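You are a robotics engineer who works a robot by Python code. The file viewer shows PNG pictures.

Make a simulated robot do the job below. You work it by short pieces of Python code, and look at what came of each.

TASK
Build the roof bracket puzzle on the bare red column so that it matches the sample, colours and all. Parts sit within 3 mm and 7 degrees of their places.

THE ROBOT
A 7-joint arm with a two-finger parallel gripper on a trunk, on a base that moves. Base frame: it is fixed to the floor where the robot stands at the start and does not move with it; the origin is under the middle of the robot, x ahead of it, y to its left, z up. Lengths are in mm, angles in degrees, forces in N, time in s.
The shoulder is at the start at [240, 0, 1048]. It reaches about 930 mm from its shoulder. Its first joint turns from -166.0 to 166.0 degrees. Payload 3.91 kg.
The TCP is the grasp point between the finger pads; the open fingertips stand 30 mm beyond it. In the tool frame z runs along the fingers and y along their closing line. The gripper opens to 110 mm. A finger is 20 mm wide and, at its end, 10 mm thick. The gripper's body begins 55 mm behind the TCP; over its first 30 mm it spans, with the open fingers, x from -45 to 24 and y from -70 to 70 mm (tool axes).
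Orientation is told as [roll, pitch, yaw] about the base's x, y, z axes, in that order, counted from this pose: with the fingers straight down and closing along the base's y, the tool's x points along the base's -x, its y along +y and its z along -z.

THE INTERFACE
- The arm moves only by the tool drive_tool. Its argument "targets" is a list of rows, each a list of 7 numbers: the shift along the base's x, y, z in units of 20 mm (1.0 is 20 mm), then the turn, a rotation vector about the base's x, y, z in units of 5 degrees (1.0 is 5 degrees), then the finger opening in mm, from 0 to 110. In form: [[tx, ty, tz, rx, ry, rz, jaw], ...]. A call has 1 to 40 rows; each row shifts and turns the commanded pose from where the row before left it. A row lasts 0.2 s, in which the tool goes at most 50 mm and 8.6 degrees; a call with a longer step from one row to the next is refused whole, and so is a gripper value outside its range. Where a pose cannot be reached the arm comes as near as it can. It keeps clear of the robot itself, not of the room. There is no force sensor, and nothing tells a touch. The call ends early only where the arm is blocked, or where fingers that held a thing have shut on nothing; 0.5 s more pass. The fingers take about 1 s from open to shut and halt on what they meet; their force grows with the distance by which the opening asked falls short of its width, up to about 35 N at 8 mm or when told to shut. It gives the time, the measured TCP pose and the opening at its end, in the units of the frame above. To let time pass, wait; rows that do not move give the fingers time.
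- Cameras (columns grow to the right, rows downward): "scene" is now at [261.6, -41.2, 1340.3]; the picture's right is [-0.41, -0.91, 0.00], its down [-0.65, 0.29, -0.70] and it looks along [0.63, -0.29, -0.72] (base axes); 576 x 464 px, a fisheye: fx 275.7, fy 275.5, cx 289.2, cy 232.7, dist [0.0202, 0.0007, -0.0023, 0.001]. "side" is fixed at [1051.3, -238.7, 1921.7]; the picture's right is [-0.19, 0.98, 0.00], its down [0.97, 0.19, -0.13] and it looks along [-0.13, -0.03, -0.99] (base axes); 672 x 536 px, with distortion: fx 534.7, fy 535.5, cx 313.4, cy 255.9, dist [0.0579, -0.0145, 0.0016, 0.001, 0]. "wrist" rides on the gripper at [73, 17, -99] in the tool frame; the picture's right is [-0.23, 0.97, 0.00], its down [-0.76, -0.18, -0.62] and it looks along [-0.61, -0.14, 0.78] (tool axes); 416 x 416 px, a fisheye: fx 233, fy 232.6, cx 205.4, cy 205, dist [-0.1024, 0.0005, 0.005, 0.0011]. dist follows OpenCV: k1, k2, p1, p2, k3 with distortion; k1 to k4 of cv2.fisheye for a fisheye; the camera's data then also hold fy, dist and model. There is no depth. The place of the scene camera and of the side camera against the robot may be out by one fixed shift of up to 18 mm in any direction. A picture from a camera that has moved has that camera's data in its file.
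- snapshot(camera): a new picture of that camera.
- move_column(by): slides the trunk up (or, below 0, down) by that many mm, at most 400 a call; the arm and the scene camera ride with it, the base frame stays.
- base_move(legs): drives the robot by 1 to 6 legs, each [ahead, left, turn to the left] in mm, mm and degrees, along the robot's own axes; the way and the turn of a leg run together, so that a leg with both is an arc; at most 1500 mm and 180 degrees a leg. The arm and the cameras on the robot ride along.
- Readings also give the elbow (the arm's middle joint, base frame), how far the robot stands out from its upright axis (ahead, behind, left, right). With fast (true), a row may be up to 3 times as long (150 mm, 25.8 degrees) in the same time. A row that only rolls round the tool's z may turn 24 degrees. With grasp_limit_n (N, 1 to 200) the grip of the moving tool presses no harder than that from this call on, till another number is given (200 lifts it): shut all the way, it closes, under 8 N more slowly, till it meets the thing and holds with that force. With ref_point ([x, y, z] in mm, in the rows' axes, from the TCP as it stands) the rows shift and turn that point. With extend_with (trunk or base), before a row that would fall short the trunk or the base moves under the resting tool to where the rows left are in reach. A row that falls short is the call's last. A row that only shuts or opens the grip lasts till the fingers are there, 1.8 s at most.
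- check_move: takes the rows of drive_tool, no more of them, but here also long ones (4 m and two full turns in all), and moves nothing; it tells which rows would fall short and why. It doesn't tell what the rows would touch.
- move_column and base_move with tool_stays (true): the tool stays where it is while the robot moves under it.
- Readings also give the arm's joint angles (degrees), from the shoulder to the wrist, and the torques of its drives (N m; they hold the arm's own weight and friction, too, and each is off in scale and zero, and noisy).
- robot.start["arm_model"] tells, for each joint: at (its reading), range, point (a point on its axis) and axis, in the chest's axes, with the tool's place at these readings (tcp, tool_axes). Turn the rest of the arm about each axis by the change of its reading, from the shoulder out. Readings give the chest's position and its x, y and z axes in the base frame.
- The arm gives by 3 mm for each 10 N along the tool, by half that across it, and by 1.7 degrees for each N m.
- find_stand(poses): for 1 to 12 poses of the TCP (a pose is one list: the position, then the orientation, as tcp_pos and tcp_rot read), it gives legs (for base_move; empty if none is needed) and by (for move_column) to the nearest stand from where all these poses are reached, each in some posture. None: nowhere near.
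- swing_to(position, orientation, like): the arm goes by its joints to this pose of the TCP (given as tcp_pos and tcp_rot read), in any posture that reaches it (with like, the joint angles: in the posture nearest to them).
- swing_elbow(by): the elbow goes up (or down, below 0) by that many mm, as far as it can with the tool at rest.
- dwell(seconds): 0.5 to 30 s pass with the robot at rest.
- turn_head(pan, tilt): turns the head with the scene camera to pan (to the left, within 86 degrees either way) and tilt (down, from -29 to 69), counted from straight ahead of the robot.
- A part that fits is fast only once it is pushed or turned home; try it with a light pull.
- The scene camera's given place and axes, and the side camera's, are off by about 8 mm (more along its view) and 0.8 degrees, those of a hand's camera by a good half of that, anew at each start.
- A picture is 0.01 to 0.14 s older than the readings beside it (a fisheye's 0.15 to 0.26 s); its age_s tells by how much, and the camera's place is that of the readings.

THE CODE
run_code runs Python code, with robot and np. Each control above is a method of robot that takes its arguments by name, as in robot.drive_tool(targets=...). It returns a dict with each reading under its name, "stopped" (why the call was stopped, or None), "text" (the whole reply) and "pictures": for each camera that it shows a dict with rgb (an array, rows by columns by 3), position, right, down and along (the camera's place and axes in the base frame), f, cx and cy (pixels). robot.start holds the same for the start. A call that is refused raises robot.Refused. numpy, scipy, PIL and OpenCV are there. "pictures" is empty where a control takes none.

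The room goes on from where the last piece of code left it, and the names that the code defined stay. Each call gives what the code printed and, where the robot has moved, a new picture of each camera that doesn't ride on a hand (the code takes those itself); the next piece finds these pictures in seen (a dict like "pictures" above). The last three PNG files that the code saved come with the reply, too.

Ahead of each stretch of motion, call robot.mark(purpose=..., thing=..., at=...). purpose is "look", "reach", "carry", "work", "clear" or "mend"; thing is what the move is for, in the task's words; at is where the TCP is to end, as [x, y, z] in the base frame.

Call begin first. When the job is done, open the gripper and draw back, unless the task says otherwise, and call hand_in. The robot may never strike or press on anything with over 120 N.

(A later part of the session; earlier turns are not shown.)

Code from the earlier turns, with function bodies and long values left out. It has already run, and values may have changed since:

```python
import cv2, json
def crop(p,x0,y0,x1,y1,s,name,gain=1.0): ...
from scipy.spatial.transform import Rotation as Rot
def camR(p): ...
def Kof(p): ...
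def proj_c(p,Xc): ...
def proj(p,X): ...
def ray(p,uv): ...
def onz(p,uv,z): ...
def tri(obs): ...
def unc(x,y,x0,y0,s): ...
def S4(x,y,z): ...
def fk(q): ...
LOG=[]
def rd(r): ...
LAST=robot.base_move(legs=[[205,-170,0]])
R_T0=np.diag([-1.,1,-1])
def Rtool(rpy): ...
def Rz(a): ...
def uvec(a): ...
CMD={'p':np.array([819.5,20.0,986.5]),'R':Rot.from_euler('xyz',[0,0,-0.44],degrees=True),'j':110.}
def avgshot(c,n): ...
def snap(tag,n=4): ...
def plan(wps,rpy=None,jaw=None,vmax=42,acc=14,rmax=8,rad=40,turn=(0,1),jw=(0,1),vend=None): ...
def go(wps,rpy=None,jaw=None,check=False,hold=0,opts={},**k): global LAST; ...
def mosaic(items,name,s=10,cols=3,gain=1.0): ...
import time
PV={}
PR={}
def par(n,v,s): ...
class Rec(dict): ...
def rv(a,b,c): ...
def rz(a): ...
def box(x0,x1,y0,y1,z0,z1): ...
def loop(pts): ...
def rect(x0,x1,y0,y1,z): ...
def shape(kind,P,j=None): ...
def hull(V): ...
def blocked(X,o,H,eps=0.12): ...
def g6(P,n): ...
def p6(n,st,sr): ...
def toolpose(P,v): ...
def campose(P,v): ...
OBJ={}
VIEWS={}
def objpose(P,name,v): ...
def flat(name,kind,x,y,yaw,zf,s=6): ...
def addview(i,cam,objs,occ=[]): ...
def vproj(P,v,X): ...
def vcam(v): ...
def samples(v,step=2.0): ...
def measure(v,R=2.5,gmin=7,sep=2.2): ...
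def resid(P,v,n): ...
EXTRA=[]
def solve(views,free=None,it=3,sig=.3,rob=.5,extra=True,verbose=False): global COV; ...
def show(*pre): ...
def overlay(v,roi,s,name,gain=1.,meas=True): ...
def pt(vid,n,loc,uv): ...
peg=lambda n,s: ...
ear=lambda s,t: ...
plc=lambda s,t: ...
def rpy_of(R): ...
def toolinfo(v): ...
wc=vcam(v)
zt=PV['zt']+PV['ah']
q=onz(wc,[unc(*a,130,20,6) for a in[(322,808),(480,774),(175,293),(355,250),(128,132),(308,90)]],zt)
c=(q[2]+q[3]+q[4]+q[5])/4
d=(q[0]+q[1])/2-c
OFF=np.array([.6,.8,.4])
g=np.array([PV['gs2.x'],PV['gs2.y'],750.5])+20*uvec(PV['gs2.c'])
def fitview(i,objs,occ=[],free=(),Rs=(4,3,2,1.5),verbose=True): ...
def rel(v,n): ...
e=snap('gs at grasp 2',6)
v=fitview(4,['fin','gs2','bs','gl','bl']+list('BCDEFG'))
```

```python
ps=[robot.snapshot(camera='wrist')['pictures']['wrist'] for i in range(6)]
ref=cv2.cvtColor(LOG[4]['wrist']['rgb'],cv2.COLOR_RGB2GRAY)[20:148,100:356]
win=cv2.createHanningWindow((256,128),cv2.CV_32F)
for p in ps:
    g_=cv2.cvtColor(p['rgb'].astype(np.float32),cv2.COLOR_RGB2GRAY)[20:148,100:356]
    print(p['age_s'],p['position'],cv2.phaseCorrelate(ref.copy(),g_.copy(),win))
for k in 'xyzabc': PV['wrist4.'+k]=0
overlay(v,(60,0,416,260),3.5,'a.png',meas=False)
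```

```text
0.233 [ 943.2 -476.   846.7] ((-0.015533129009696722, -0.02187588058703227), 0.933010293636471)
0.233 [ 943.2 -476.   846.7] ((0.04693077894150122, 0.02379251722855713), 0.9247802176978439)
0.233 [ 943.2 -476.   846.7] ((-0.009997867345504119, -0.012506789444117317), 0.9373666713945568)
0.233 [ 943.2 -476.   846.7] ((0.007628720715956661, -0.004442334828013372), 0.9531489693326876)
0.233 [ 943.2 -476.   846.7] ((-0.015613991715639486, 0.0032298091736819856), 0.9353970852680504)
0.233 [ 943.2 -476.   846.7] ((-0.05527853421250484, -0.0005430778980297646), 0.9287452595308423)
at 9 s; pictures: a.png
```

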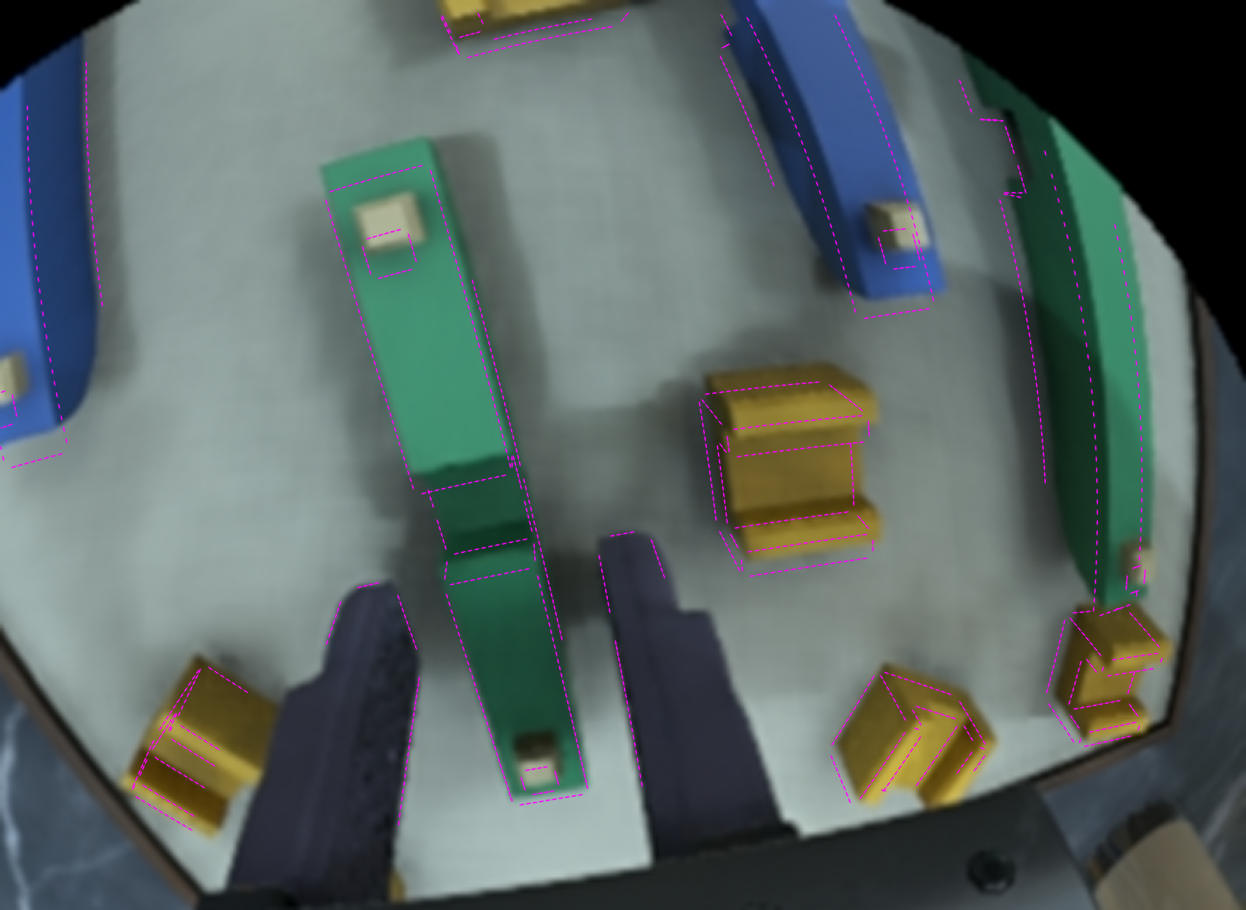

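```python
for k in('wrist2.z','wrist3.z','wrist4.x','wrist4.y'): PR[k]=(2,4)
for k in('wrist1.x','wrist1.y','scene1.x','scene1.y'): PR[k]=(0,1.5)
PV['wrist4.x']=2.3;PV['wrist4.y']=3.6;PV['wrist4.z']=-2.2
v=VIEWS['wrist4']
for R in(3,2):
    measure(v,R); solve([v],free=lambda k:k.startswith(('wrist4.','bl.','bs.','B.')))
for _ in range(3):
    for u in VIEWS.values(): measure(u,1.5,gmin=5)
    solve(list(VIEWS.values()),it=3,verbose=_==2)
show('','wrist.','cap','gs','wrist1','wrist2','wrist3','wrist4'); toolinfo(v)
overlay(v,(60,0,416,260),3.5,'a.png',meas=False)
```

```text
side1/gs:82,0.11 side1/bs:63,0.17 side1/gl:126,0.21 side1/bl:133,0.18 side1/A:42,0.16 side1/B:41,0.28 side1/C:41,0.17 side1/D:41,0.25 side1/E:46,0.23 side1/F:41,0.39 side1/G:40,0.20 side1/H:36,0.15 side1/cap:187,0.12 scene0/gs:31,0.14 scene0/bs:34,0.15 scene0/gl:63,0.14 scene0/bl:56,0.21 scene0/A:15,0.14 scene0/B:12,0.24 scene0/C:15,0.29 scene0/D:18,0.24 scene0/E:20,0.28 scene0/F:17,0.24 scene0/G:14,0.22 scene0/H:21,0.29 scene0/cap:87,0.14 scene1/gs:47,0.20 scene1/bs:49,0.15 scene1/gl:93,0.14 scene1/bl:79,0.17 scene1/A:25,0.08 scene1/B:17,0.26 scene1/C:27,0.27 scene1/D:28,0.22 scene1/E:24,0.15 scene1/F:22,0.14 scene1/G:20,0.36 scene1/H:34,0.18 scene1/cap:118,0.09 wrist0/cap:75,0.12 wrist0/fin:82,0.13 wrist1/cap:232,0.14 wrist1/fin:81,0.21 wrist1/H:33,0.24 wrist1/gl:59,0.10 wrist1/bs:29,0.18 wrist1/bl:60,0.17 wrist1/gs:25,0.09 wrist1/C:24,0.17 wrist2/fin:83,0.22 wrist2/gs:182,0.18 wrist2/bs:40,0.17 wrist2/gl:116,0.09 wrist2/bl:71,0.06 wrist2/C:96,0.21 wrist2/D:86,0.22 wrist2/E:91,0.16 wrist2/F:81,0.08 wrist2/G:86,0.14 wrist2/H:25,0.20 wrist3/fin:80,0.29 wrist3/gs2:264,0.18 wrist3/gl:53,0.17 wrist3/bl:14,0.38 wrist3/C:177,0.38 wrist3/D:113,0.24 wrist3/E:149,0.19 wrist3/F:141,0.15 wrist3/G:67,0.18 wrist4/fin:79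,0.30 wrist4/gs2:298,0.22 wrist4/bs:118,0.16 wrist4/gl:140,0.17 wrist4/bl:102,0.11 wrist4/B:33,0.21 wrist4/C:192,0.27 wrist4/D:96,0.17 wrist4/E:109,0.15 wrist4/F:87,0.15
Ls=125.56(0.23)  Ll=205.31(0.41)  pxs=49.99(0.09)  pxl=89.68(0.21)  aw=15.88(0.05)  ah=23.01(0.09)  an=17.12(0.10)  nd=11.48(0.19)  pw=6.23(0.05)  ph=7.58(0.08)  bx=26.04(0.06)  by=28.47(0.07)  bg=18.29(0.06)  bh=21.03(0.08)  bf=11.45(0.08)  cw=59.07(0.15)  cg=17.77(0.13)  ce=13.40(0.23)  plw=109.66(0.21)  plz=59.03(0.29)  mx=302.00(0.00)  my=396.00(0.00)  fx=9.58(0.05)  fy=0.65(0.05)  fz=30.00(0.20)  ft=9.44(0.12)  ft2=9.29(0.12)  zt=708.05(0.55)  zH=699.39(0.64)  zc=782.94(0.67)  zm=705.00(0.00)
wrist.x=-0.11(0.17)  wrist.y=0.65(0.15)  wrist.z=-1.38(0.28)  wrist.a=0.09(0.05)  wrist.b=-0.42(0.07)  wrist.c=-0.37(0.05)
cap.x=883.87(0.60)  cap.y=67.77(0.62)  cap.c=-20.19(0.11)
gs.x=1005.35(0.38)  gs.y=-376.05(0.36)  gs.c=66.91(0.11)  gs2.x=981.04(0.39)  gs2.y=-432.04(0.37)  gs2.c=66.70(0.08)
wrist1.x=-0.04(0.63)  wrist1.y=-0.30(0.68)  wrist1.z=-0.27(0.41)  wrist1.a=0.08(0.07)  wrist1.b=-0.09(0.08)  wrist1.c=0.19(0.06)
wrist2.x=0.14(0.35)  wrist2.y=0.51(0.36)  wrist2.z=5.01(0.43)  wrist2.a=0.03(0.08)  wrist2.b=-0.04(0.07)  wrist2.c=-0.39(0.06)
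wrist3.x=-0.30(0.35)  wrist3.y=-0.83(0.36)  wrist3.z=2.90(0.42)  wrist3.a=0.05(0.07)  wrist3.b=-0.10(0.06)  wrist3.c=0.11(0.06)
wrist4.x=2.54(0.36)  wrist4.y=3.90(0.39)  wrist4.z=0.42(0.41)  wrist4.a=-0.16(0.06)  wrist4.b=-0.00(0.06)  wrist4.c=0.19(0.06)
wrist4 fit [ 990.99 -410.3   750.44] [ 0.06 -0.13 66.87] | camdata-cmd [ 0.18  0.07 -0.08] [ 0.13 -0.28 66.68] | fit-cmd [2.72 3.96 0.34] | read-cmd [ 1.13 -0.03 -0.6 ]
at 9 s; pictures: a.png
```

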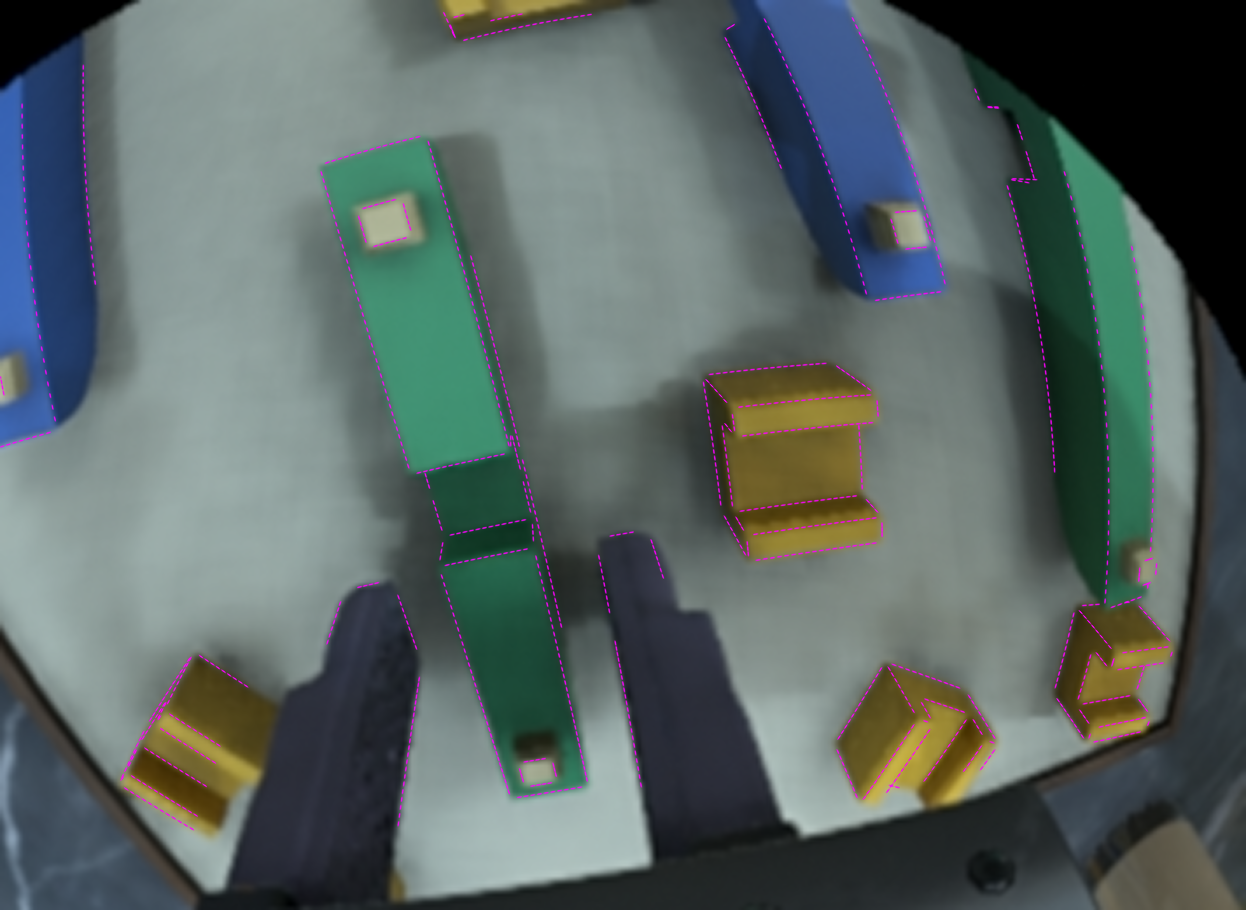

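```python
def grip(d=(0,0,0),dyaw=0,force=20,hold=2):
    global LAST
    d=np.array(d,float); rows=[]
    if np.any(d) or dyaw: rows.append([*(d/20),0,0,dyaw/5,CMD['j']-4])
    rows+=[[0,0,0,0,0,0,0]]*(1+hold)
    LAST=robot.drive_tool(targets=[[float(x) for x in r] for r in rows],grasp_limit_n=force)
    CMD.update(p=CMD['p']+d,j=0.,R=Rot.from_euler('z',dyaw,degrees=True)*CMD['R'],yaw=CMD['yaw']+dyaw); rd(LAST)
robot.mark(purpose='reach',thing='short green arm of the puzzle',at=list(CMD['p']+[0,0,2.3]))
grip((0,0,2.3))
e=snap('gs gripped',6)
def held(name,kind,pos,yaw=0,sz=2,st=.7):
    for k,x,s in zip('xyz',pos,(3,1,sz)): par(name+'.'+k,x,s)
    par(name+'.a',0,st);par(name+'.b',0,st);par(name+'.c',0,1)
    def f(P,v):
        R,t=toolpose(P,v); F=R@R_T0.T; dR,dt=g6(P,name+'.'); return F@dR@rz(yaw),t+F@dt
    OBJ[name]=(kind,f)
held('gsh','gs',(-20,0,-21.6))
v=fitview(5,['fin','gsh','bs','gl','bl']+list('BCDEFG'),free=['gsh'])
show('gsh')
overlay(v,(60,0,416,260),3.5,'a.png',meas=False)
```

```text
None tcp [990.4, -414.6, 753.2] [0.2, -0.2, 66.6] w 15.1 q [-14.6, 91.7, 105.7, 79.6, 85.4, 75.1, 48.8] elbow [807.7, -116.2, 1046.9] base [208.5, -171.4, -0.4] chest [350.6, -169.9, 1046.4] tau [0.35, 20.16, -9.04, -0.68, 0.0, -0.01, 0.07] t 10.6
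snap 5 gs gripped cam in cmd tool [ 73.47  17.   -97.9 ] cam in read tool [ 73.73  19.17 -97.29]
wrist5/fin:37,0.30 wrist5/gsh:219,0.17 wrist5/bs:127,0.18 wrist5/gl:150,0.16 wrist5/bl:109,0.12 wrist5/B:55,0.23 wrist5/C:182,0.28 wrist5/D:94,0.16 wrist5/E:100,0.14 wrist5/F:119,0.18
wrist5 fit [ 989.74 -413.77  752.8 ] [ 0.04 -0.13 66.85] | camdata-cmd [0.64 0.89 1.15] [ 0.13 -0.23 66.68] | fit-cmd [1.47 0.49 0.4 ] | read-cmd [ 2.13 -0.33  0.8 ]
gsh.x=-20.33(0.05)  gsh.y=0.02(0.05)  gsh.z=-22.10(0.16)  gsh.a=0.08(0.29)  gsh.b=-0.46(0.18)  gsh.c=0.22(0.06)
at 11 s; pictures: scene, side, a.png
```

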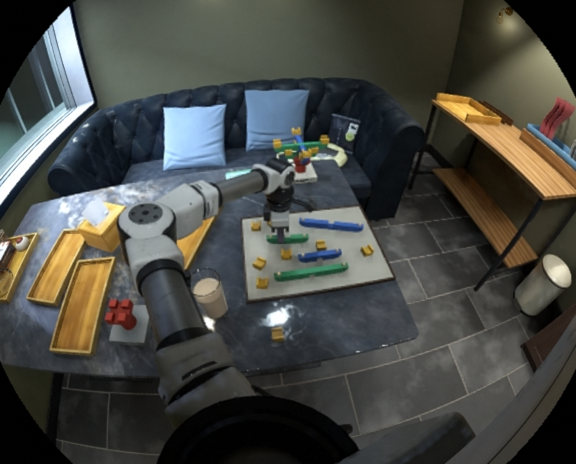

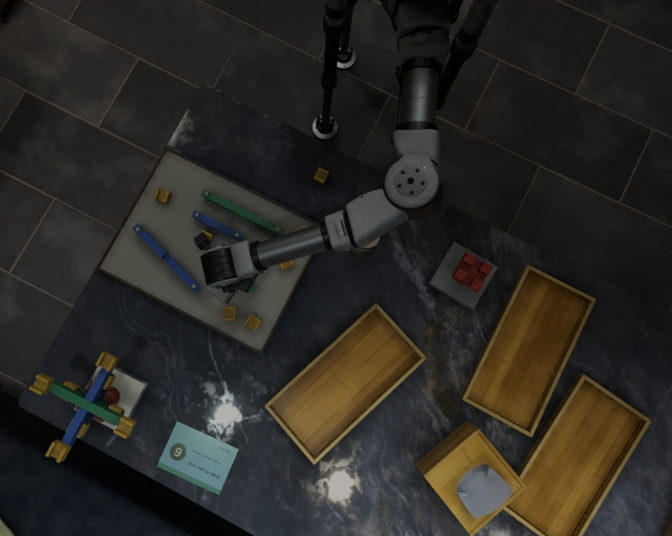

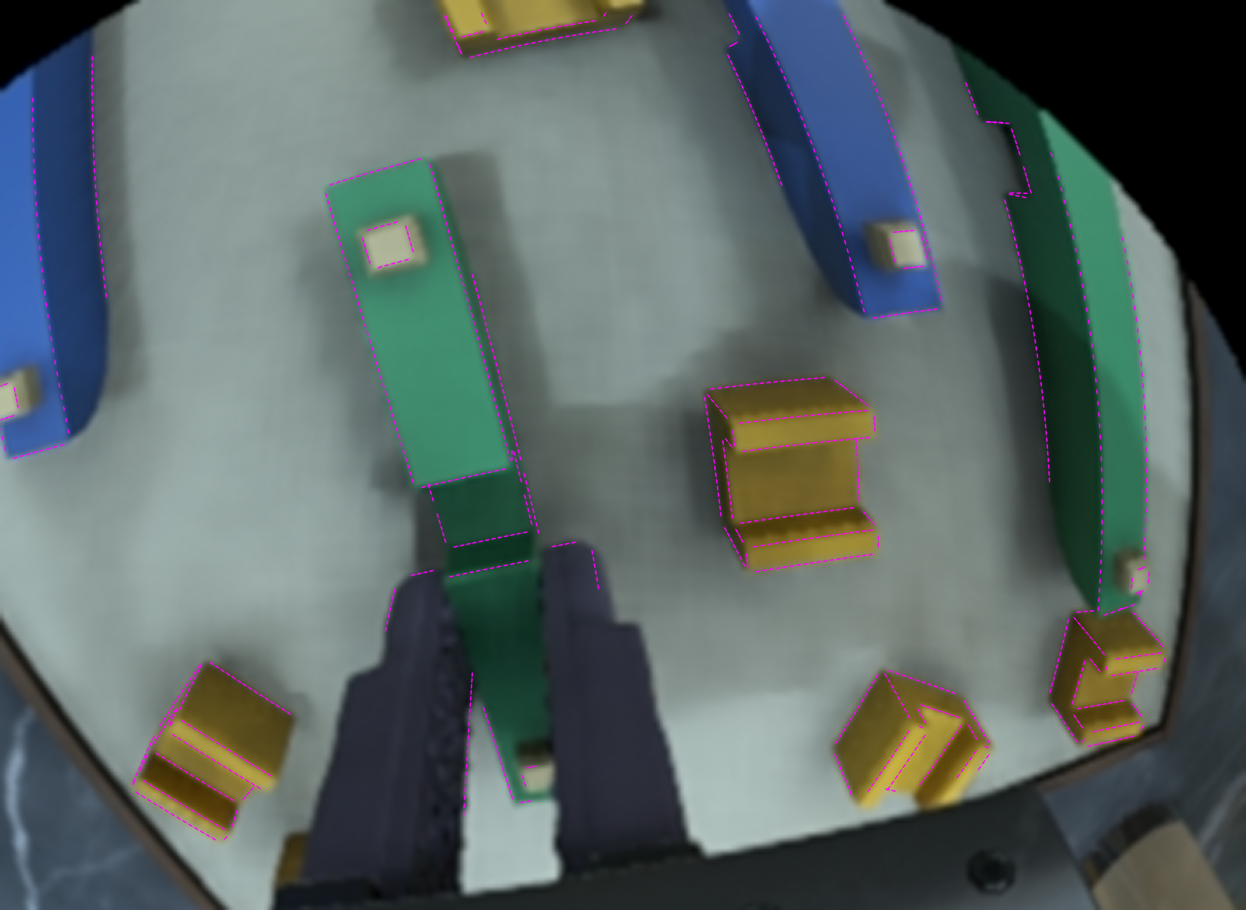

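```python
print('glass rim',tri([(vcam(VIEWS['scene0']),unc(112,340,230,155,7)),(vcam(VIEWS['side1']),unc(657,415,0,0,1.8))]))
def tcp_for(hn,target,yaw,loc=(0,0,0),hyaw=0):
    # TCP position and yaw that put the held part's point loc on target with the part's axis at yaw
    dR,dt=g6(PV,hn+'.'); ty=yaw-PV[hn+'.c']-hyaw
    return np.array(target)-rz(ty)@(dt+dR@rz(hyaw)@np.array(loc,float)),ty
capc=lambda:np.array([PV['cap.x'],PV['cap.y'],PV['zc']])
T,ty=tcp_for('gsh',capc(),PV['cap.c']+90,(0,0,-PV['ah'])); print(T,ty)
robot.mark(purpose='carry',thing='short green arm of the puzzle',at=list(T))
H=T+[0,0,PV['ce']+7]-OFF
go([CMD['p']+[0,0,90],[965,-170,905],H+[0,0,50],H],[0,0,ty],rad=70,turn=(.15,.8),hold=3)
e=snap('gs over cap',6)
v=fitview(6,['fin','gsh','cap'],Rs=(5,4,3,2,1.5))
overlay(v,(90,20,330,240),5,'a.png',meas=False); crop(e['wrist'],90,20,330,240,5,'b.png')
```

```text
glass rim (array([ 851.2 , -167.6 ,  834.05]), [np.float64(1.8347671913257624), np.float64(1.834767191325738)])
[890.95  86.63 828.05] 69.58928266400042
None tcp [889.1, 84.8, 847.5] [0.0, 0.1, 69.6] w 15.1 q [-81.1, 100.0, 97.6, 101.9, 81.6, 80.6, 90.6] elbow [542.9, 172.8, 1106.8] base [208.5, -171.4, -0.4] chest [349.9, -170.8, 1048.1] tau [0.38, 17.76, -9.71, -1.21, -0.08, 0.03, 0.06] t 15.1
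   rows 22 cmd [890.35  85.83 848.05] [ 0.    0.   69.59] err [-1.25 -1.03 -0.55]
snap 6 gs over cap cam in cmd tool [ 74.53  18.41 -97.25] cam in read tool [ 73.3   17.61 -97.67]
wrist6/fin:33,0.19 wrist6/gsh:219,0.23 wrist6/cap:292,0.19
wrist6 fit [890.46  83.55 846.92] [ 0.16  0.1  69.43] | camdata-cmd [-1.03  0.09  0.32] [ 0.   -0.05 69.5 ] | fit-cmd [ 0.12 -2.28 -1.13] | read-cmd [-1.25 -1.03 -0.55]
at 15 s; pictures: scene, side, a.png, b.png
```

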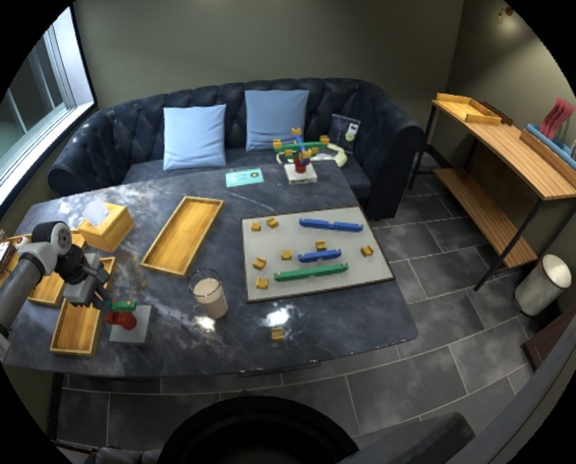

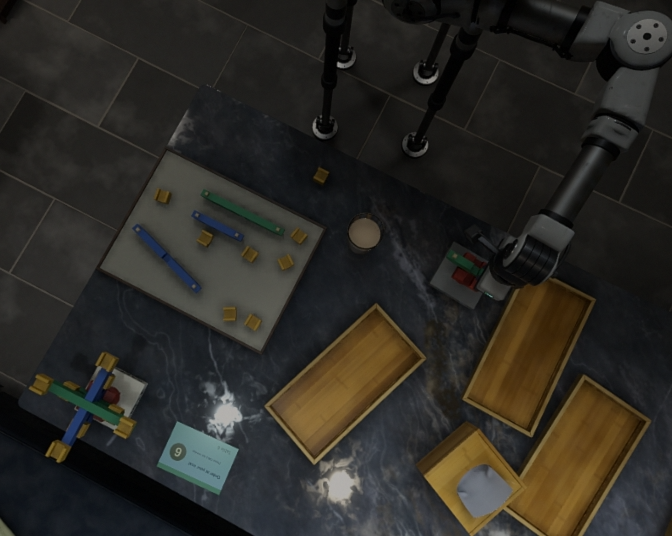

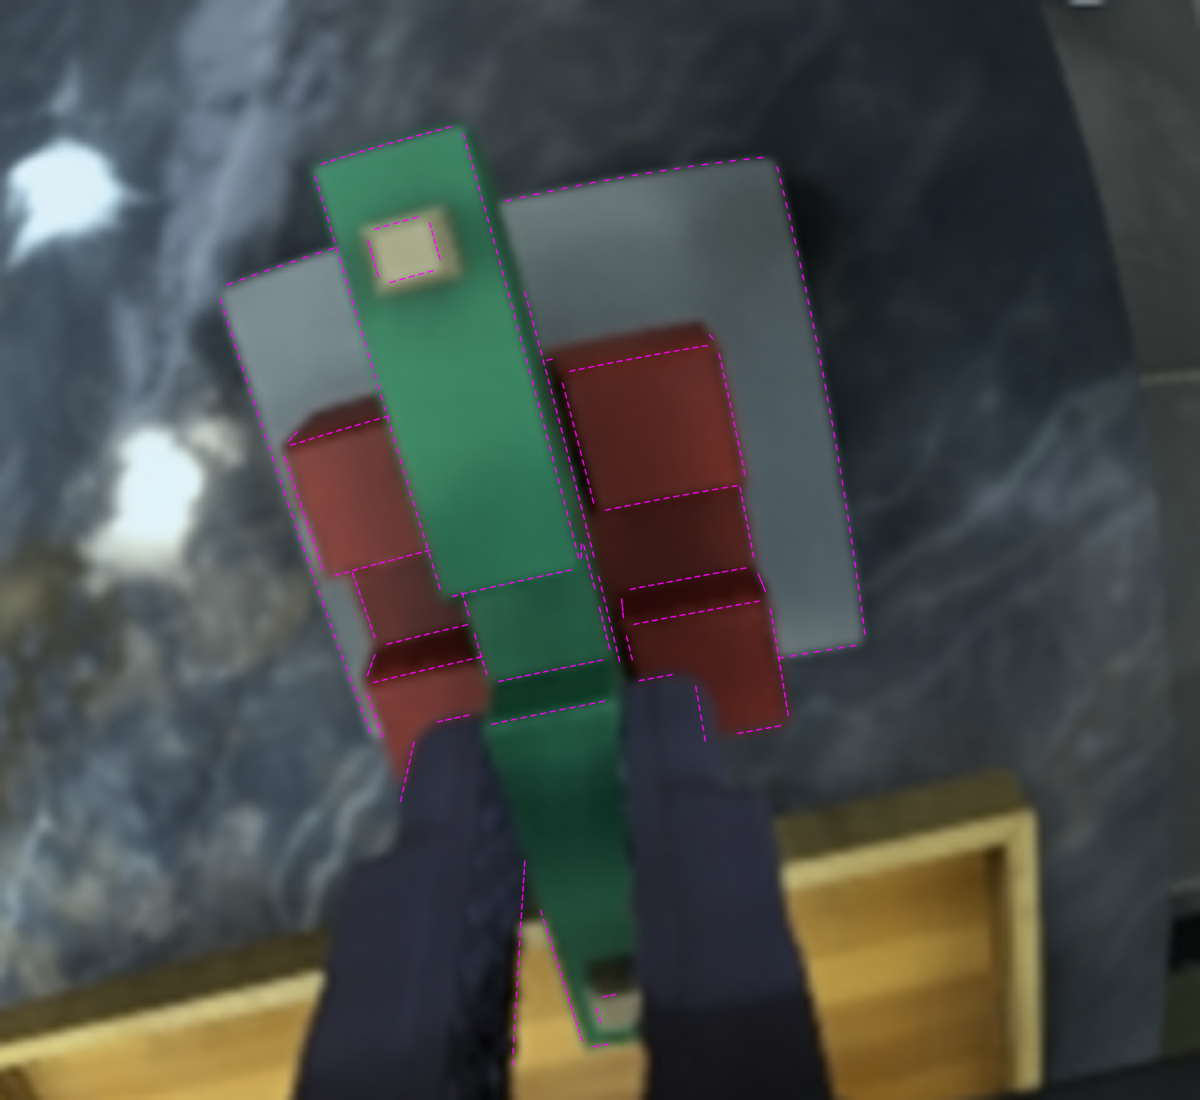

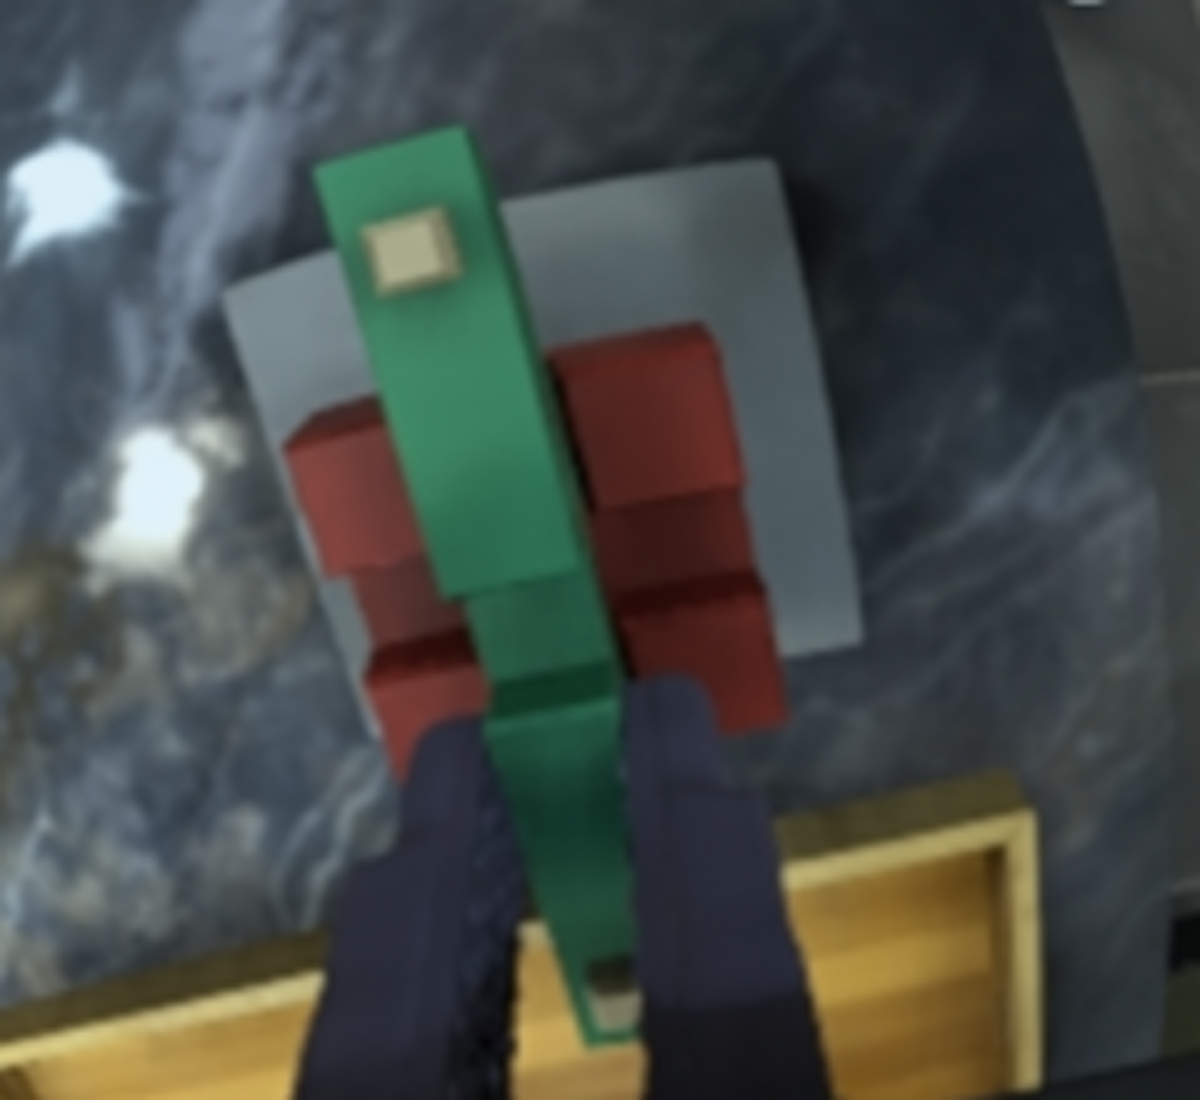

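```python
def rest_con(vid,hn,zf,half):
    def f(P):
        R,t=objpose(P,hn,VIEWS[vid]); return (np.array([[half,0,0],[-half,0,0]])@R.T+t)[:,2]-zf(P)
    EXTRA.append((f,np.ones(2)/.15,2,(vid,hn+'_rest')))
def carry_on(new,old,hyaw=0,sb=.5):
    held(new,OBJ[old][0],[PV[old+'.'+k] for k in 'xyz'],hyaw)
    for k in 'abc': PV[new+'.'+k]=PV[old+'.'+k]
    def f(P):
        R0,t0=g6(P,old+'.');R1,t1=g6(P,new+'.'); c=np.array([0,0,-25.]); l=R0.T@(c-t0)
        return np.r_[R1@l+t1-c,[P[new+'.'+k]-P[old+'.'+k] for k in 'abc']]
    EXTRA.append((f,1/np.array([.15,.15,.15,.3,sb,.2]),1,(new,'link')))
rest_con('wrist5','gsh',lambda P:P['zt']+P['ah'],40)
carry_on('gsh2','gsh')
v=VIEWS['wrist6']; v['objs']=['fin','gsh2','cap']
def glob(n=2,verbose=False,remeasure=None):
    for _ in range(n):
        for u in (remeasure or VIEWS.values()): measure(u,1.5,gmin=5)
        solve(list(VIEWS.values()),it=2,verbose=verbose and _==n-1)
t0=time.time(); glob(3); print(time.time()-t0)
show('','wrist.','cap','gsh','wrist1','wrist5','wrist6'); toolinfo(v)
def relto(v,hn,n,loc=(0,0,0)):
    R,t=objpose(PV,hn,v); Rn,tn=objpose(PV,n,v); return Rn.T@(R@np.array(loc,float)+t-tn),Rot.from_matrix(Rn.T@R).as_euler('xyz',degrees=True)
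print(relto(v,'gsh2','cap',(0,0,-PV['ah'])))
overlay(v,(90,20,330,240),5,'a.png',meas=False)
```

```text
5.9027276039123535
Ls=125.69(0.17)  Ll=205.71(0.32)  pxs=50.07(0.07)  pxl=89.96(0.16)  aw=15.95(0.04)  ah=23.10(0.07)  an=17.04(0.07)  nd=11.33(0.12)  pw=6.27(0.03)  ph=7.57(0.06)  bx=26.12(0.05)  by=28.58(0.05)  bg=18.25(0.05)  bh=21.07(0.06)  bf=11.51(0.07)  cw=59.34(0.13)  cg=17.92(0.10)  ce=13.25(0.19)  plw=109.52(0.19)  plz=59.28(0.25)  mx=302.00(0.00)  my=396.00(0.00)  fx=9.61(0.05)  fy=0.65(0.04)  fz=30.00(0.20)  ft=9.34(0.10)  ft2=9.40(0.10)  zt=708.10(0.43)  zH=699.53(0.54)  zc=783.92(0.53)  zm=705.00(0.00)
wrist.x=-0.22(0.14)  wrist.y=0.52(0.13)  wrist.z=-1.51(0.26)  wrist.a=0.06(0.04)  wrist.b=-0.36(0.06)  wrist.c=-0.41(0.04)
cap.x=883.02(0.38)  cap.y=69.15(0.41)  cap.c=-20.14(0.09)
gsh.x=-20.31(0.12)  gsh.y=-0.00(0.06)  gsh.z=-21.99(0.30)  gsh.a=0.02(0.23)  gsh.b=-0.01(0.12)  gsh.c=0.22(0.07)  gsh2.x=-20.28(0.12)  gsh2.y=-0.06(0.06)  gsh2.z=-22.28(0.32)  gsh2.a=0.04(0.20)  gsh2.b=-0.45(0.18)  gsh2.c=0.24(0.08)
wrist1.x=-0.88(0.47)  wrist1.y=1.17(0.48)  wrist1.z=0.54(0.36)  wrist1.a=0.04(0.06)  wrist1.b=-0.16(0.08)  wrist1.c=0.15(0.05)
wrist5.x=0.45(0.29)  wrist5.y=-0.23(0.31)  wrist5.z=-0.41(0.31)  wrist5.a=-0.10(0.06)  wrist5.b=-0.09(0.05)  wrist5.c=0.13(0.05)
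wrist6.x=0.18(0.38)  wrist6.y=-0.81(0.38)  wrist6.z=-0.80(0.36)  wrist6.a=-0.08(0.08)  wrist6.b=0.14(0.08)  wrist6.c=-0.03(0.09)
wrist6 fit [889.49  85.11 847.56] [ 0.11  0.07 69.46] | camdata-cmd [-1.03  0.09  0.32] [ 0.   -0.05 69.5 ] | fit-cmd [-0.85 -0.72 -0.48] | read-cmd [-1.25 -1.03 -0.55]
(array([ 0.4 , -2.93, 18.29]), array([ 0.14, -0.38, 89.84]))
at 15 s; pictures: a.png
```

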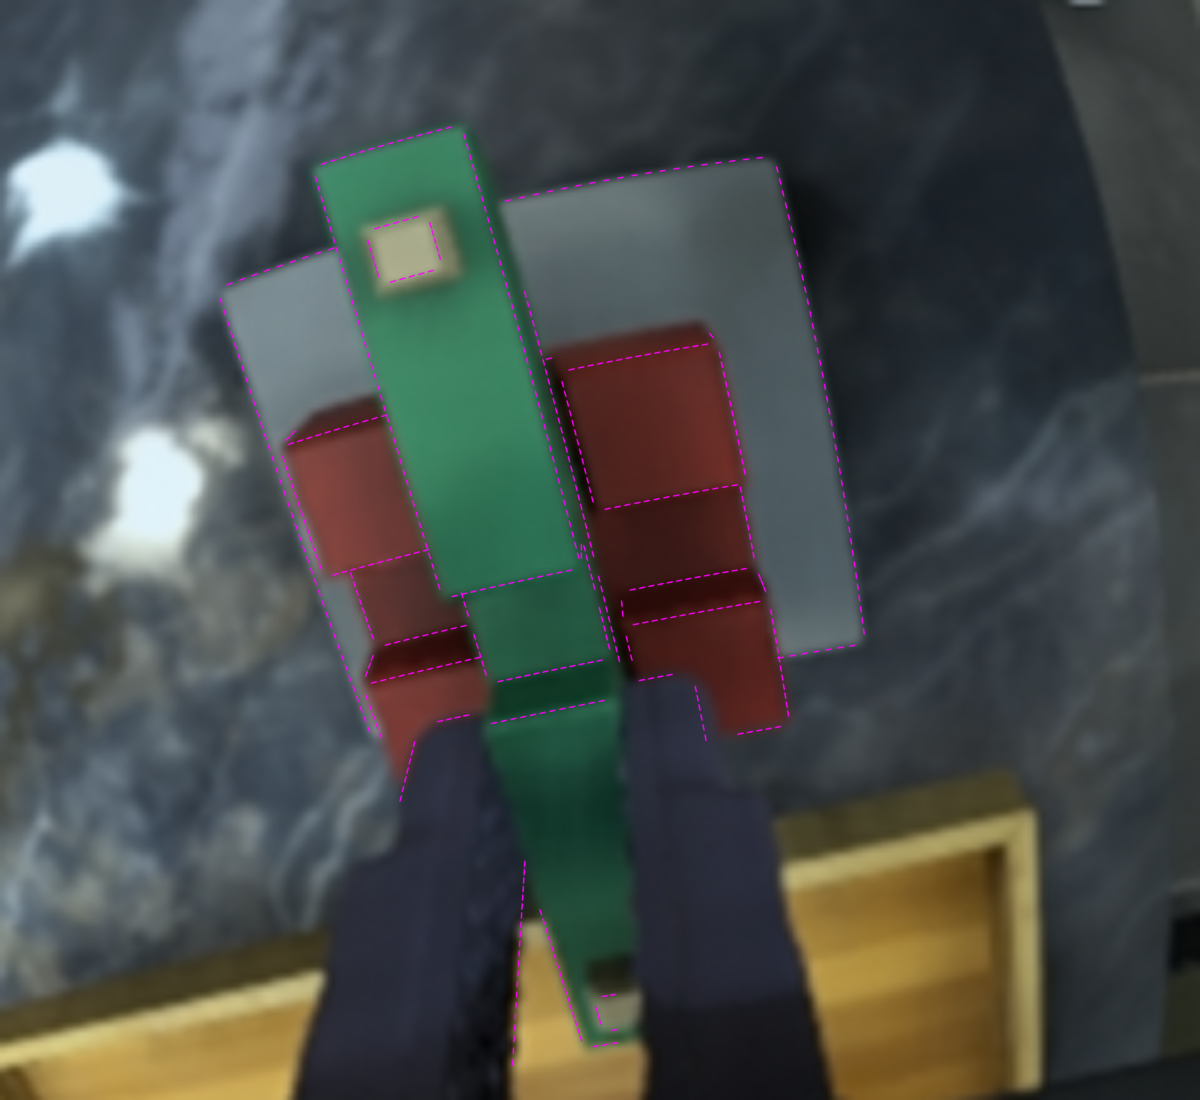

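```python
def rowsgo(steps,opts={}):
    # steps: (dx,dy,dz,dyaw,jaw) in mm and degrees
    global LAST
    rows=[[s[0]/20,s[1]/20,s[2]/20,0,0,s[3]/5,s[4]] for s in steps]
    LAST=robot.drive_tool(targets=[[float(x) for x in r] for r in rows],**opts); S=np.array(steps,float).sum(0)
    CMD.update(p=CMD['p']+S[:3],j=float(steps[-1][4]),R=Rot.from_euler('z',S[3],degrees=True)*CMD['R'],yaw=CMD['yaw']+S[3]); rd(LAST)
    print('   cmd',CMD['p'],CMD['yaw'],'err',np.array(LAST['tcp_pos'])-CMD['p'])
    if LAST['stopped']: print(LAST['text']); raise RuntimeError('stopped')
def insert(dxy,dz,dyaw=0,first=2.5,v=4.5,hold=3):
    j=CMD['j']; st=[(dxy[0],dxy[1],-first*.5,dyaw,j),(0,0,-first*.5,0,j)]
    n=int(np.ceil((dz-first)/v)); st+=[(0,0,-(dz-first)/n,0,j)]*n+[(0,0,0,0,j)]*hold
    rowsgo(st)
d=rz(PV['cap.c'])@np.array([-.4,2.93,0])
robot.mark(purpose='carry',thing='short green arm of the puzzle',at=list(CMD['p']+d-[0,0,18.2]))
insert(d,18.2,.16)
e=snap('gs in slot',6)
carry_on('gsh3','gsh2')
v=fitview(7,['fin','gsh3','cap'],Rs=(4,3,2,1.5))
glob(2)
show('','wrist.','cap','gsh3'); toolinfo(v); print(relto(v,'gsh3','cap',(0,0,-PV['ah'])))
overlay(v,(90,20,330,240),5,'a.png',meas=False); crop(e['wrist'],90,20,330,240,5,'b.png')
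```

```text
None tcp [891.0, 89.7, 829.5] [0.2, 0.0, 69.5] w 15.1 q [-80.5, 98.8, 99.2, 100.9, 83.0, 79.6, 91.0] elbow [545.5, 177.9, 1096.9] base [208.5, -171.4, -0.4] chest [349.8, -170.8, 1048.1] tau [1.5, 17.29, -10.17, -0.9, -0.03, -0.67, 0.09] t 17.0
   cmd [890.98  88.72 829.85] 69.74928266400042 err [ 0.02  0.98 -0.35]
snap 7 gs in slot cam in cmd tool [ 73.21  17.52 -98.15] cam in read tool [ 74.21  17.22 -98.44]
wrist7/fin:33,0.22 wrist7/gsh3:204,0.27 wrist7/cap:279,0.18 wrist5/gsh_rest:2,0.12 gsh2/link:6,0.05 gsh3/link:6,0.00
wrist7 fit [891.24  89.33 830.65] [ 0.31  0.15 69.57] | camdata-cmd [0.11 1.   1.14] [ 0.2  -0.04 69.51] | fit-cmd [0.26 0.61 0.8 ] | read-cmd [ 0.02  0.98 -0.35]
Ls=125.69(0.16)  Ll=205.77(0.30)  pxs=50.09(0.07)  pxl=89.98(0.15)  aw=15.98(0.04)  ah=23.08(0.07)  an=17.02(0.06)  nd=11.26(0.11)  pw=6.32(0.03)  ph=7.62(0.06)  bx=26.12(0.05)  by=28.59(0.05)  bg=18.25(0.05)  bh=21.07(0.06)  bf=11.50(0.07)  cw=59.47(0.12)  cg=17.76(0.09)  ce=12.60(0.16)  plw=109.56(0.18)  plz=59.68(0.23)  mx=302.00(0.00)  my=396.00(0.00)  fx=9.62(0.05)  fy=0.65(0.04)  fz=30.00(0.20)  ft=9.30(0.09)  ft2=9.44(0.10)  zt=708.05(0.41)  zH=699.47(0.53)  zc=784.29(0.48)  zm=705.00(0.00)
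wrist.x=-0.31(0.14)  wrist.y=0.46(0.12)  wrist.z=-1.58(0.25)  wrist.a=0.04(0.04)  wrist.b=-0.31(0.05)  wrist.c=-0.43(0.04)
cap.x=882.96(0.31)  cap.y=69.28(0.34)  cap.c=-20.18(0.08)
gsh3.x=-20.26(0.12)  gsh3.y=-0.12(0.06)  gsh3.z=-22.45(0.31)  gsh3.a=0.01(0.19)  gsh3.b=-0.63(0.18)  gsh3.c=0.20(0.07)
wrist7 fit [891.12  89.48 830.79] [ 0.29  0.12 69.55] | camdata-cmd [0.11 1.   1.14] [ 0.2  -0.04 69.51] | fit-cmd [0.15 0.76 0.94] | read-cmd [ 0.02  0.98 -0.35]
(array([0.49, 1.67, 1.01]), array([ 0.3 , -0.51, 89.93]))
at 17 s; pictures: scene, side, a.png, b.png
```

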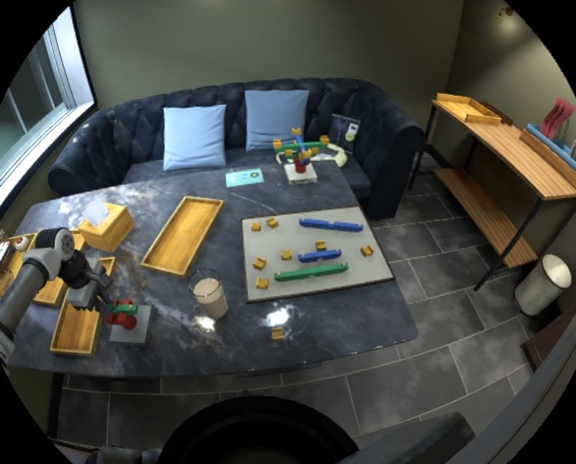

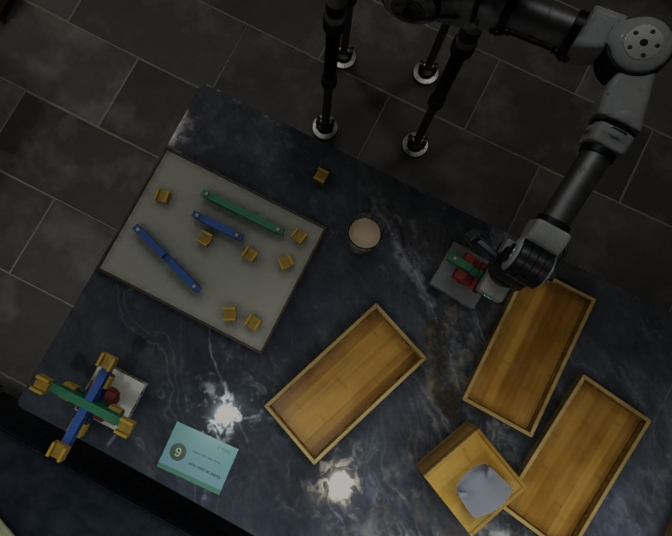

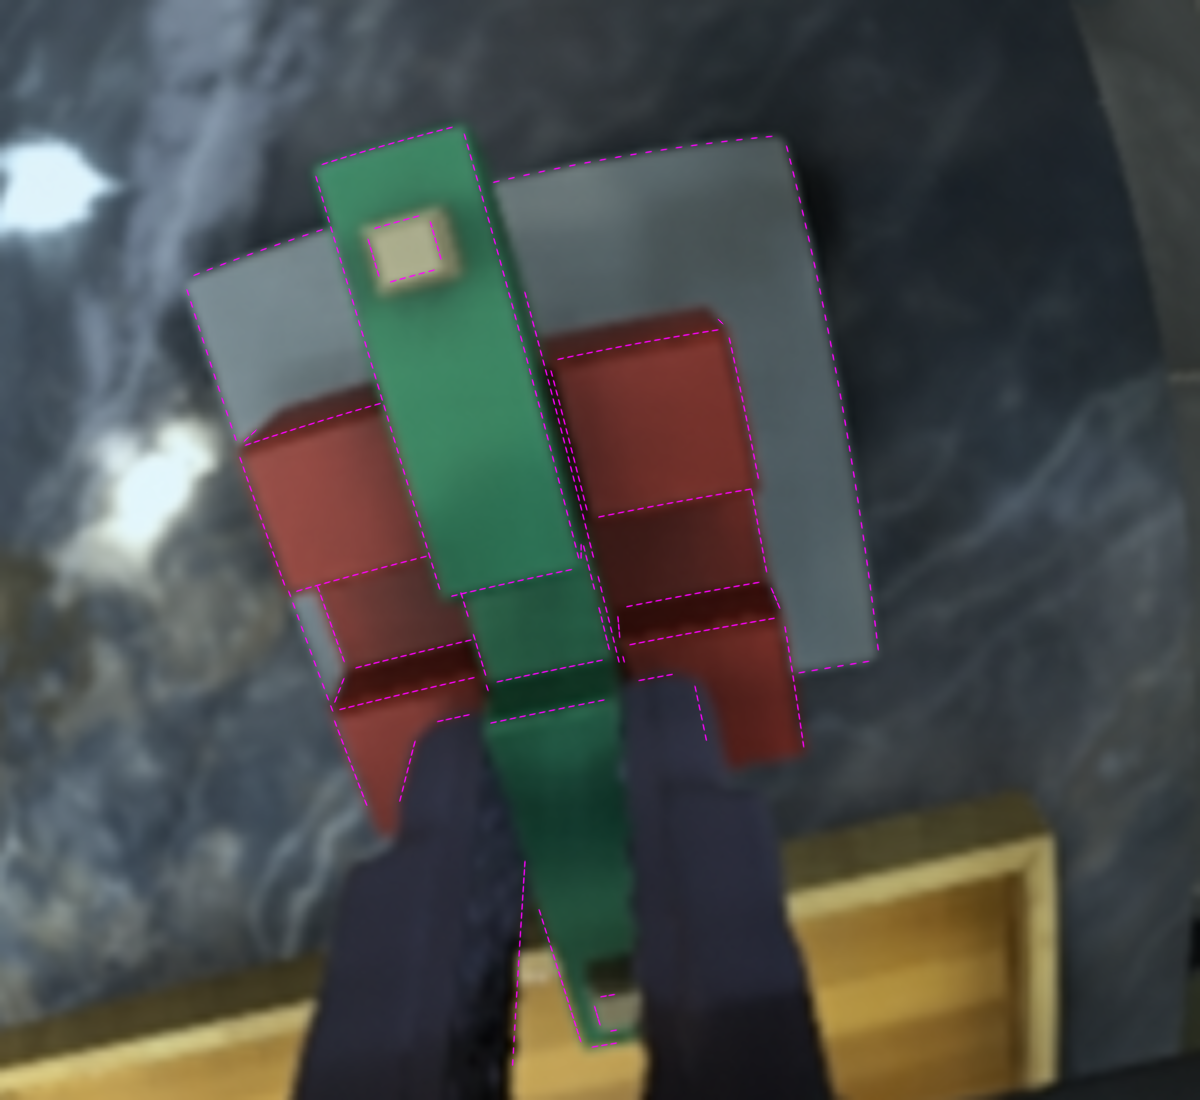

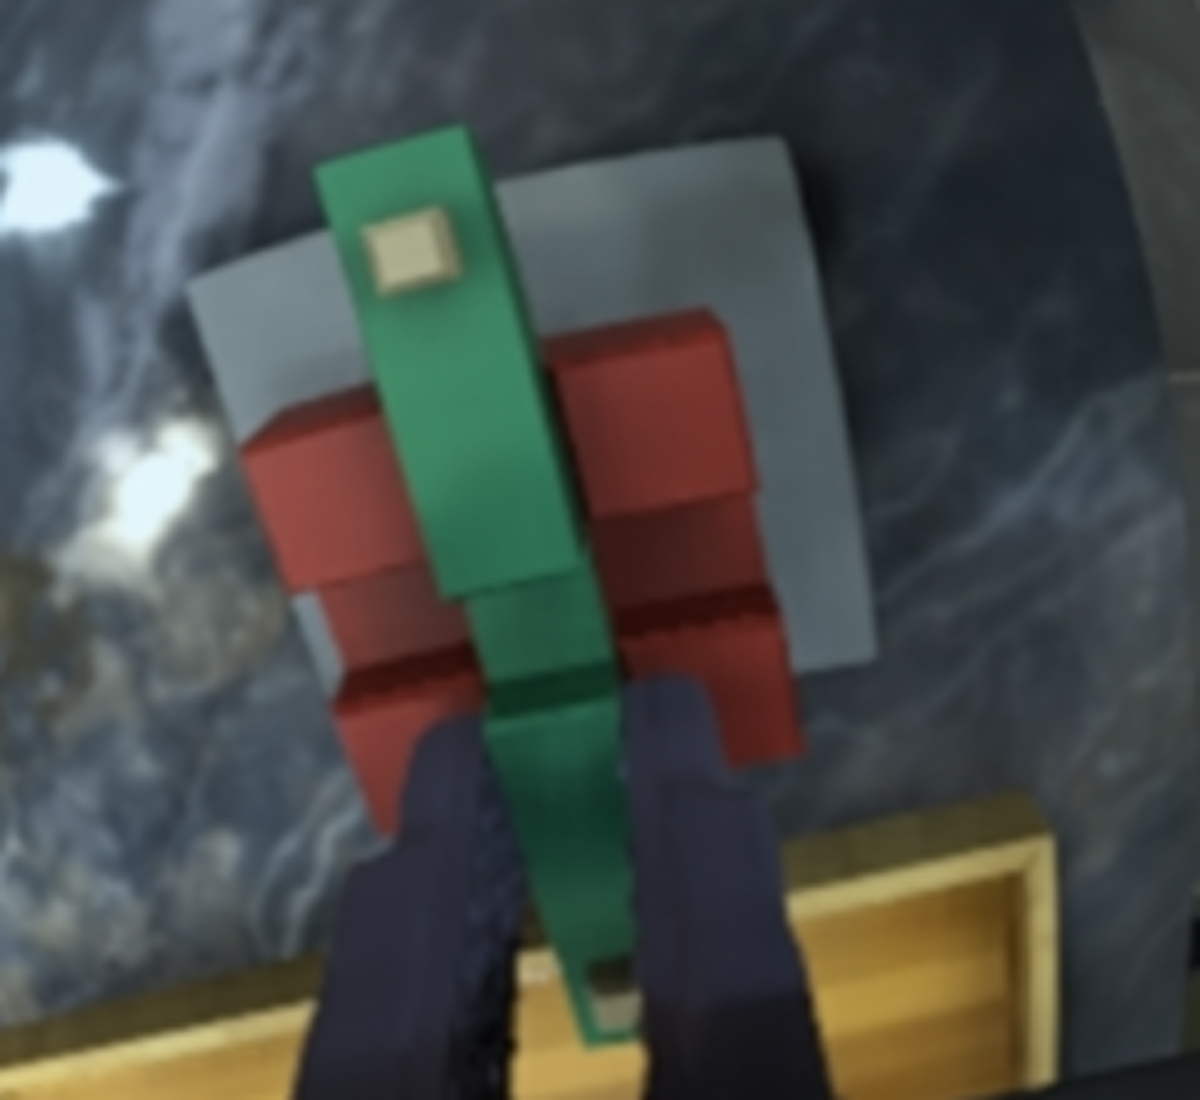

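```python
d=rz(PV['cap.c'])@np.array([-.7,-1.6,0])
robot.mark(purpose='carry',thing='short green arm of the puzzle',at=list(CMD['p']+d-[0,0,.8]))
rowsgo([(d[0],d[1],0,0,0),(0,0,-.8,0,0)]+[(0,0,0,0,0)]*3)
e=snap('gs seated',6)
carry_on('gsh4','gsh3')
v=fitview(8,['fin','gsh4','cap'],Rs=(4,3,2,1.5),free=['gsh4'],verbose=False)
print(relto(v,'gsh4','cap',(0,0,-PV['ah'])))
for e in LOG[1:]:
    L=e['last']; p,R,_=fk(L['joint angles']); p=rz(-.44)@p+np.array(L['chest position']); print(e['tag'],p-e['cmd']['p'],np.array(L['tcp_pos'])-e['cmd']['p'])
overlay(v,(90,20,330,240),5,'a.png',meas=False)
```

```text
None tcp [890.6, 88.4, 829.6] [-0.1, -0.1, 69.6] w 15.1 q [-80.7, 98.7, 99.2, 101.3, 83.2, 79.4, 90.8] elbow [544.8, 175.2, 1095.5] base [208.5, -171.4, -0.4] chest [349.9, -170.8, 1048.1] tau [0.38, 17.0, -9.42, -0.91, -0.11, -0.1, 0.08] t 18.1
   cmd [889.77  87.46 829.05] 69.74928266400042 err [0.83 0.94 0.55]
snap 8 gs seated cam in cmd tool [ 72.84  17.54 -97.75] cam in read tool [ 73.88  17.63 -97.36]
wrist8 fit [890.33  88.08 829.94] [ 0.08  0.06 69.58] | camdata-cmd [0.63 1.39 0.93] [-0.06 -0.12 69.56] | fit-cmd [0.56 0.61 0.89] | read-cmd [0.83 0.94 0.55]
(array([0.44, 0.15, 0.08]), array([ 0.09, -0.62, 89.9 ]))
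stand [0.63 0.21 0.46] [-0.6 -0.2  0. ]
gs hover [ 1.73  0.59 -0.33] [ 1.21 -0.6  -0.2 ]
gs at grasp [ 1.3   1.98 -0.63] [1.2  2.11 0.7 ]
gs at grasp 2 [ 1.4   0.61 -0.77] [ 1.13 -0.03 -0.6 ]
gs gripped [ 0.77 -0.04 -0.94] [ 2.13 -0.33  0.8 ]
gs over cap [-1.7  -0.98 -0.72] [-1.25 -1.03 -0.55]
gs in slot [0.03 0.05 0.76] [ 0.02  0.98 -0.35]
gs seated [0.37 0.29 0.64] [0.83 0.94 0.55]
at 18 s; pictures: scene, side, a.png
```

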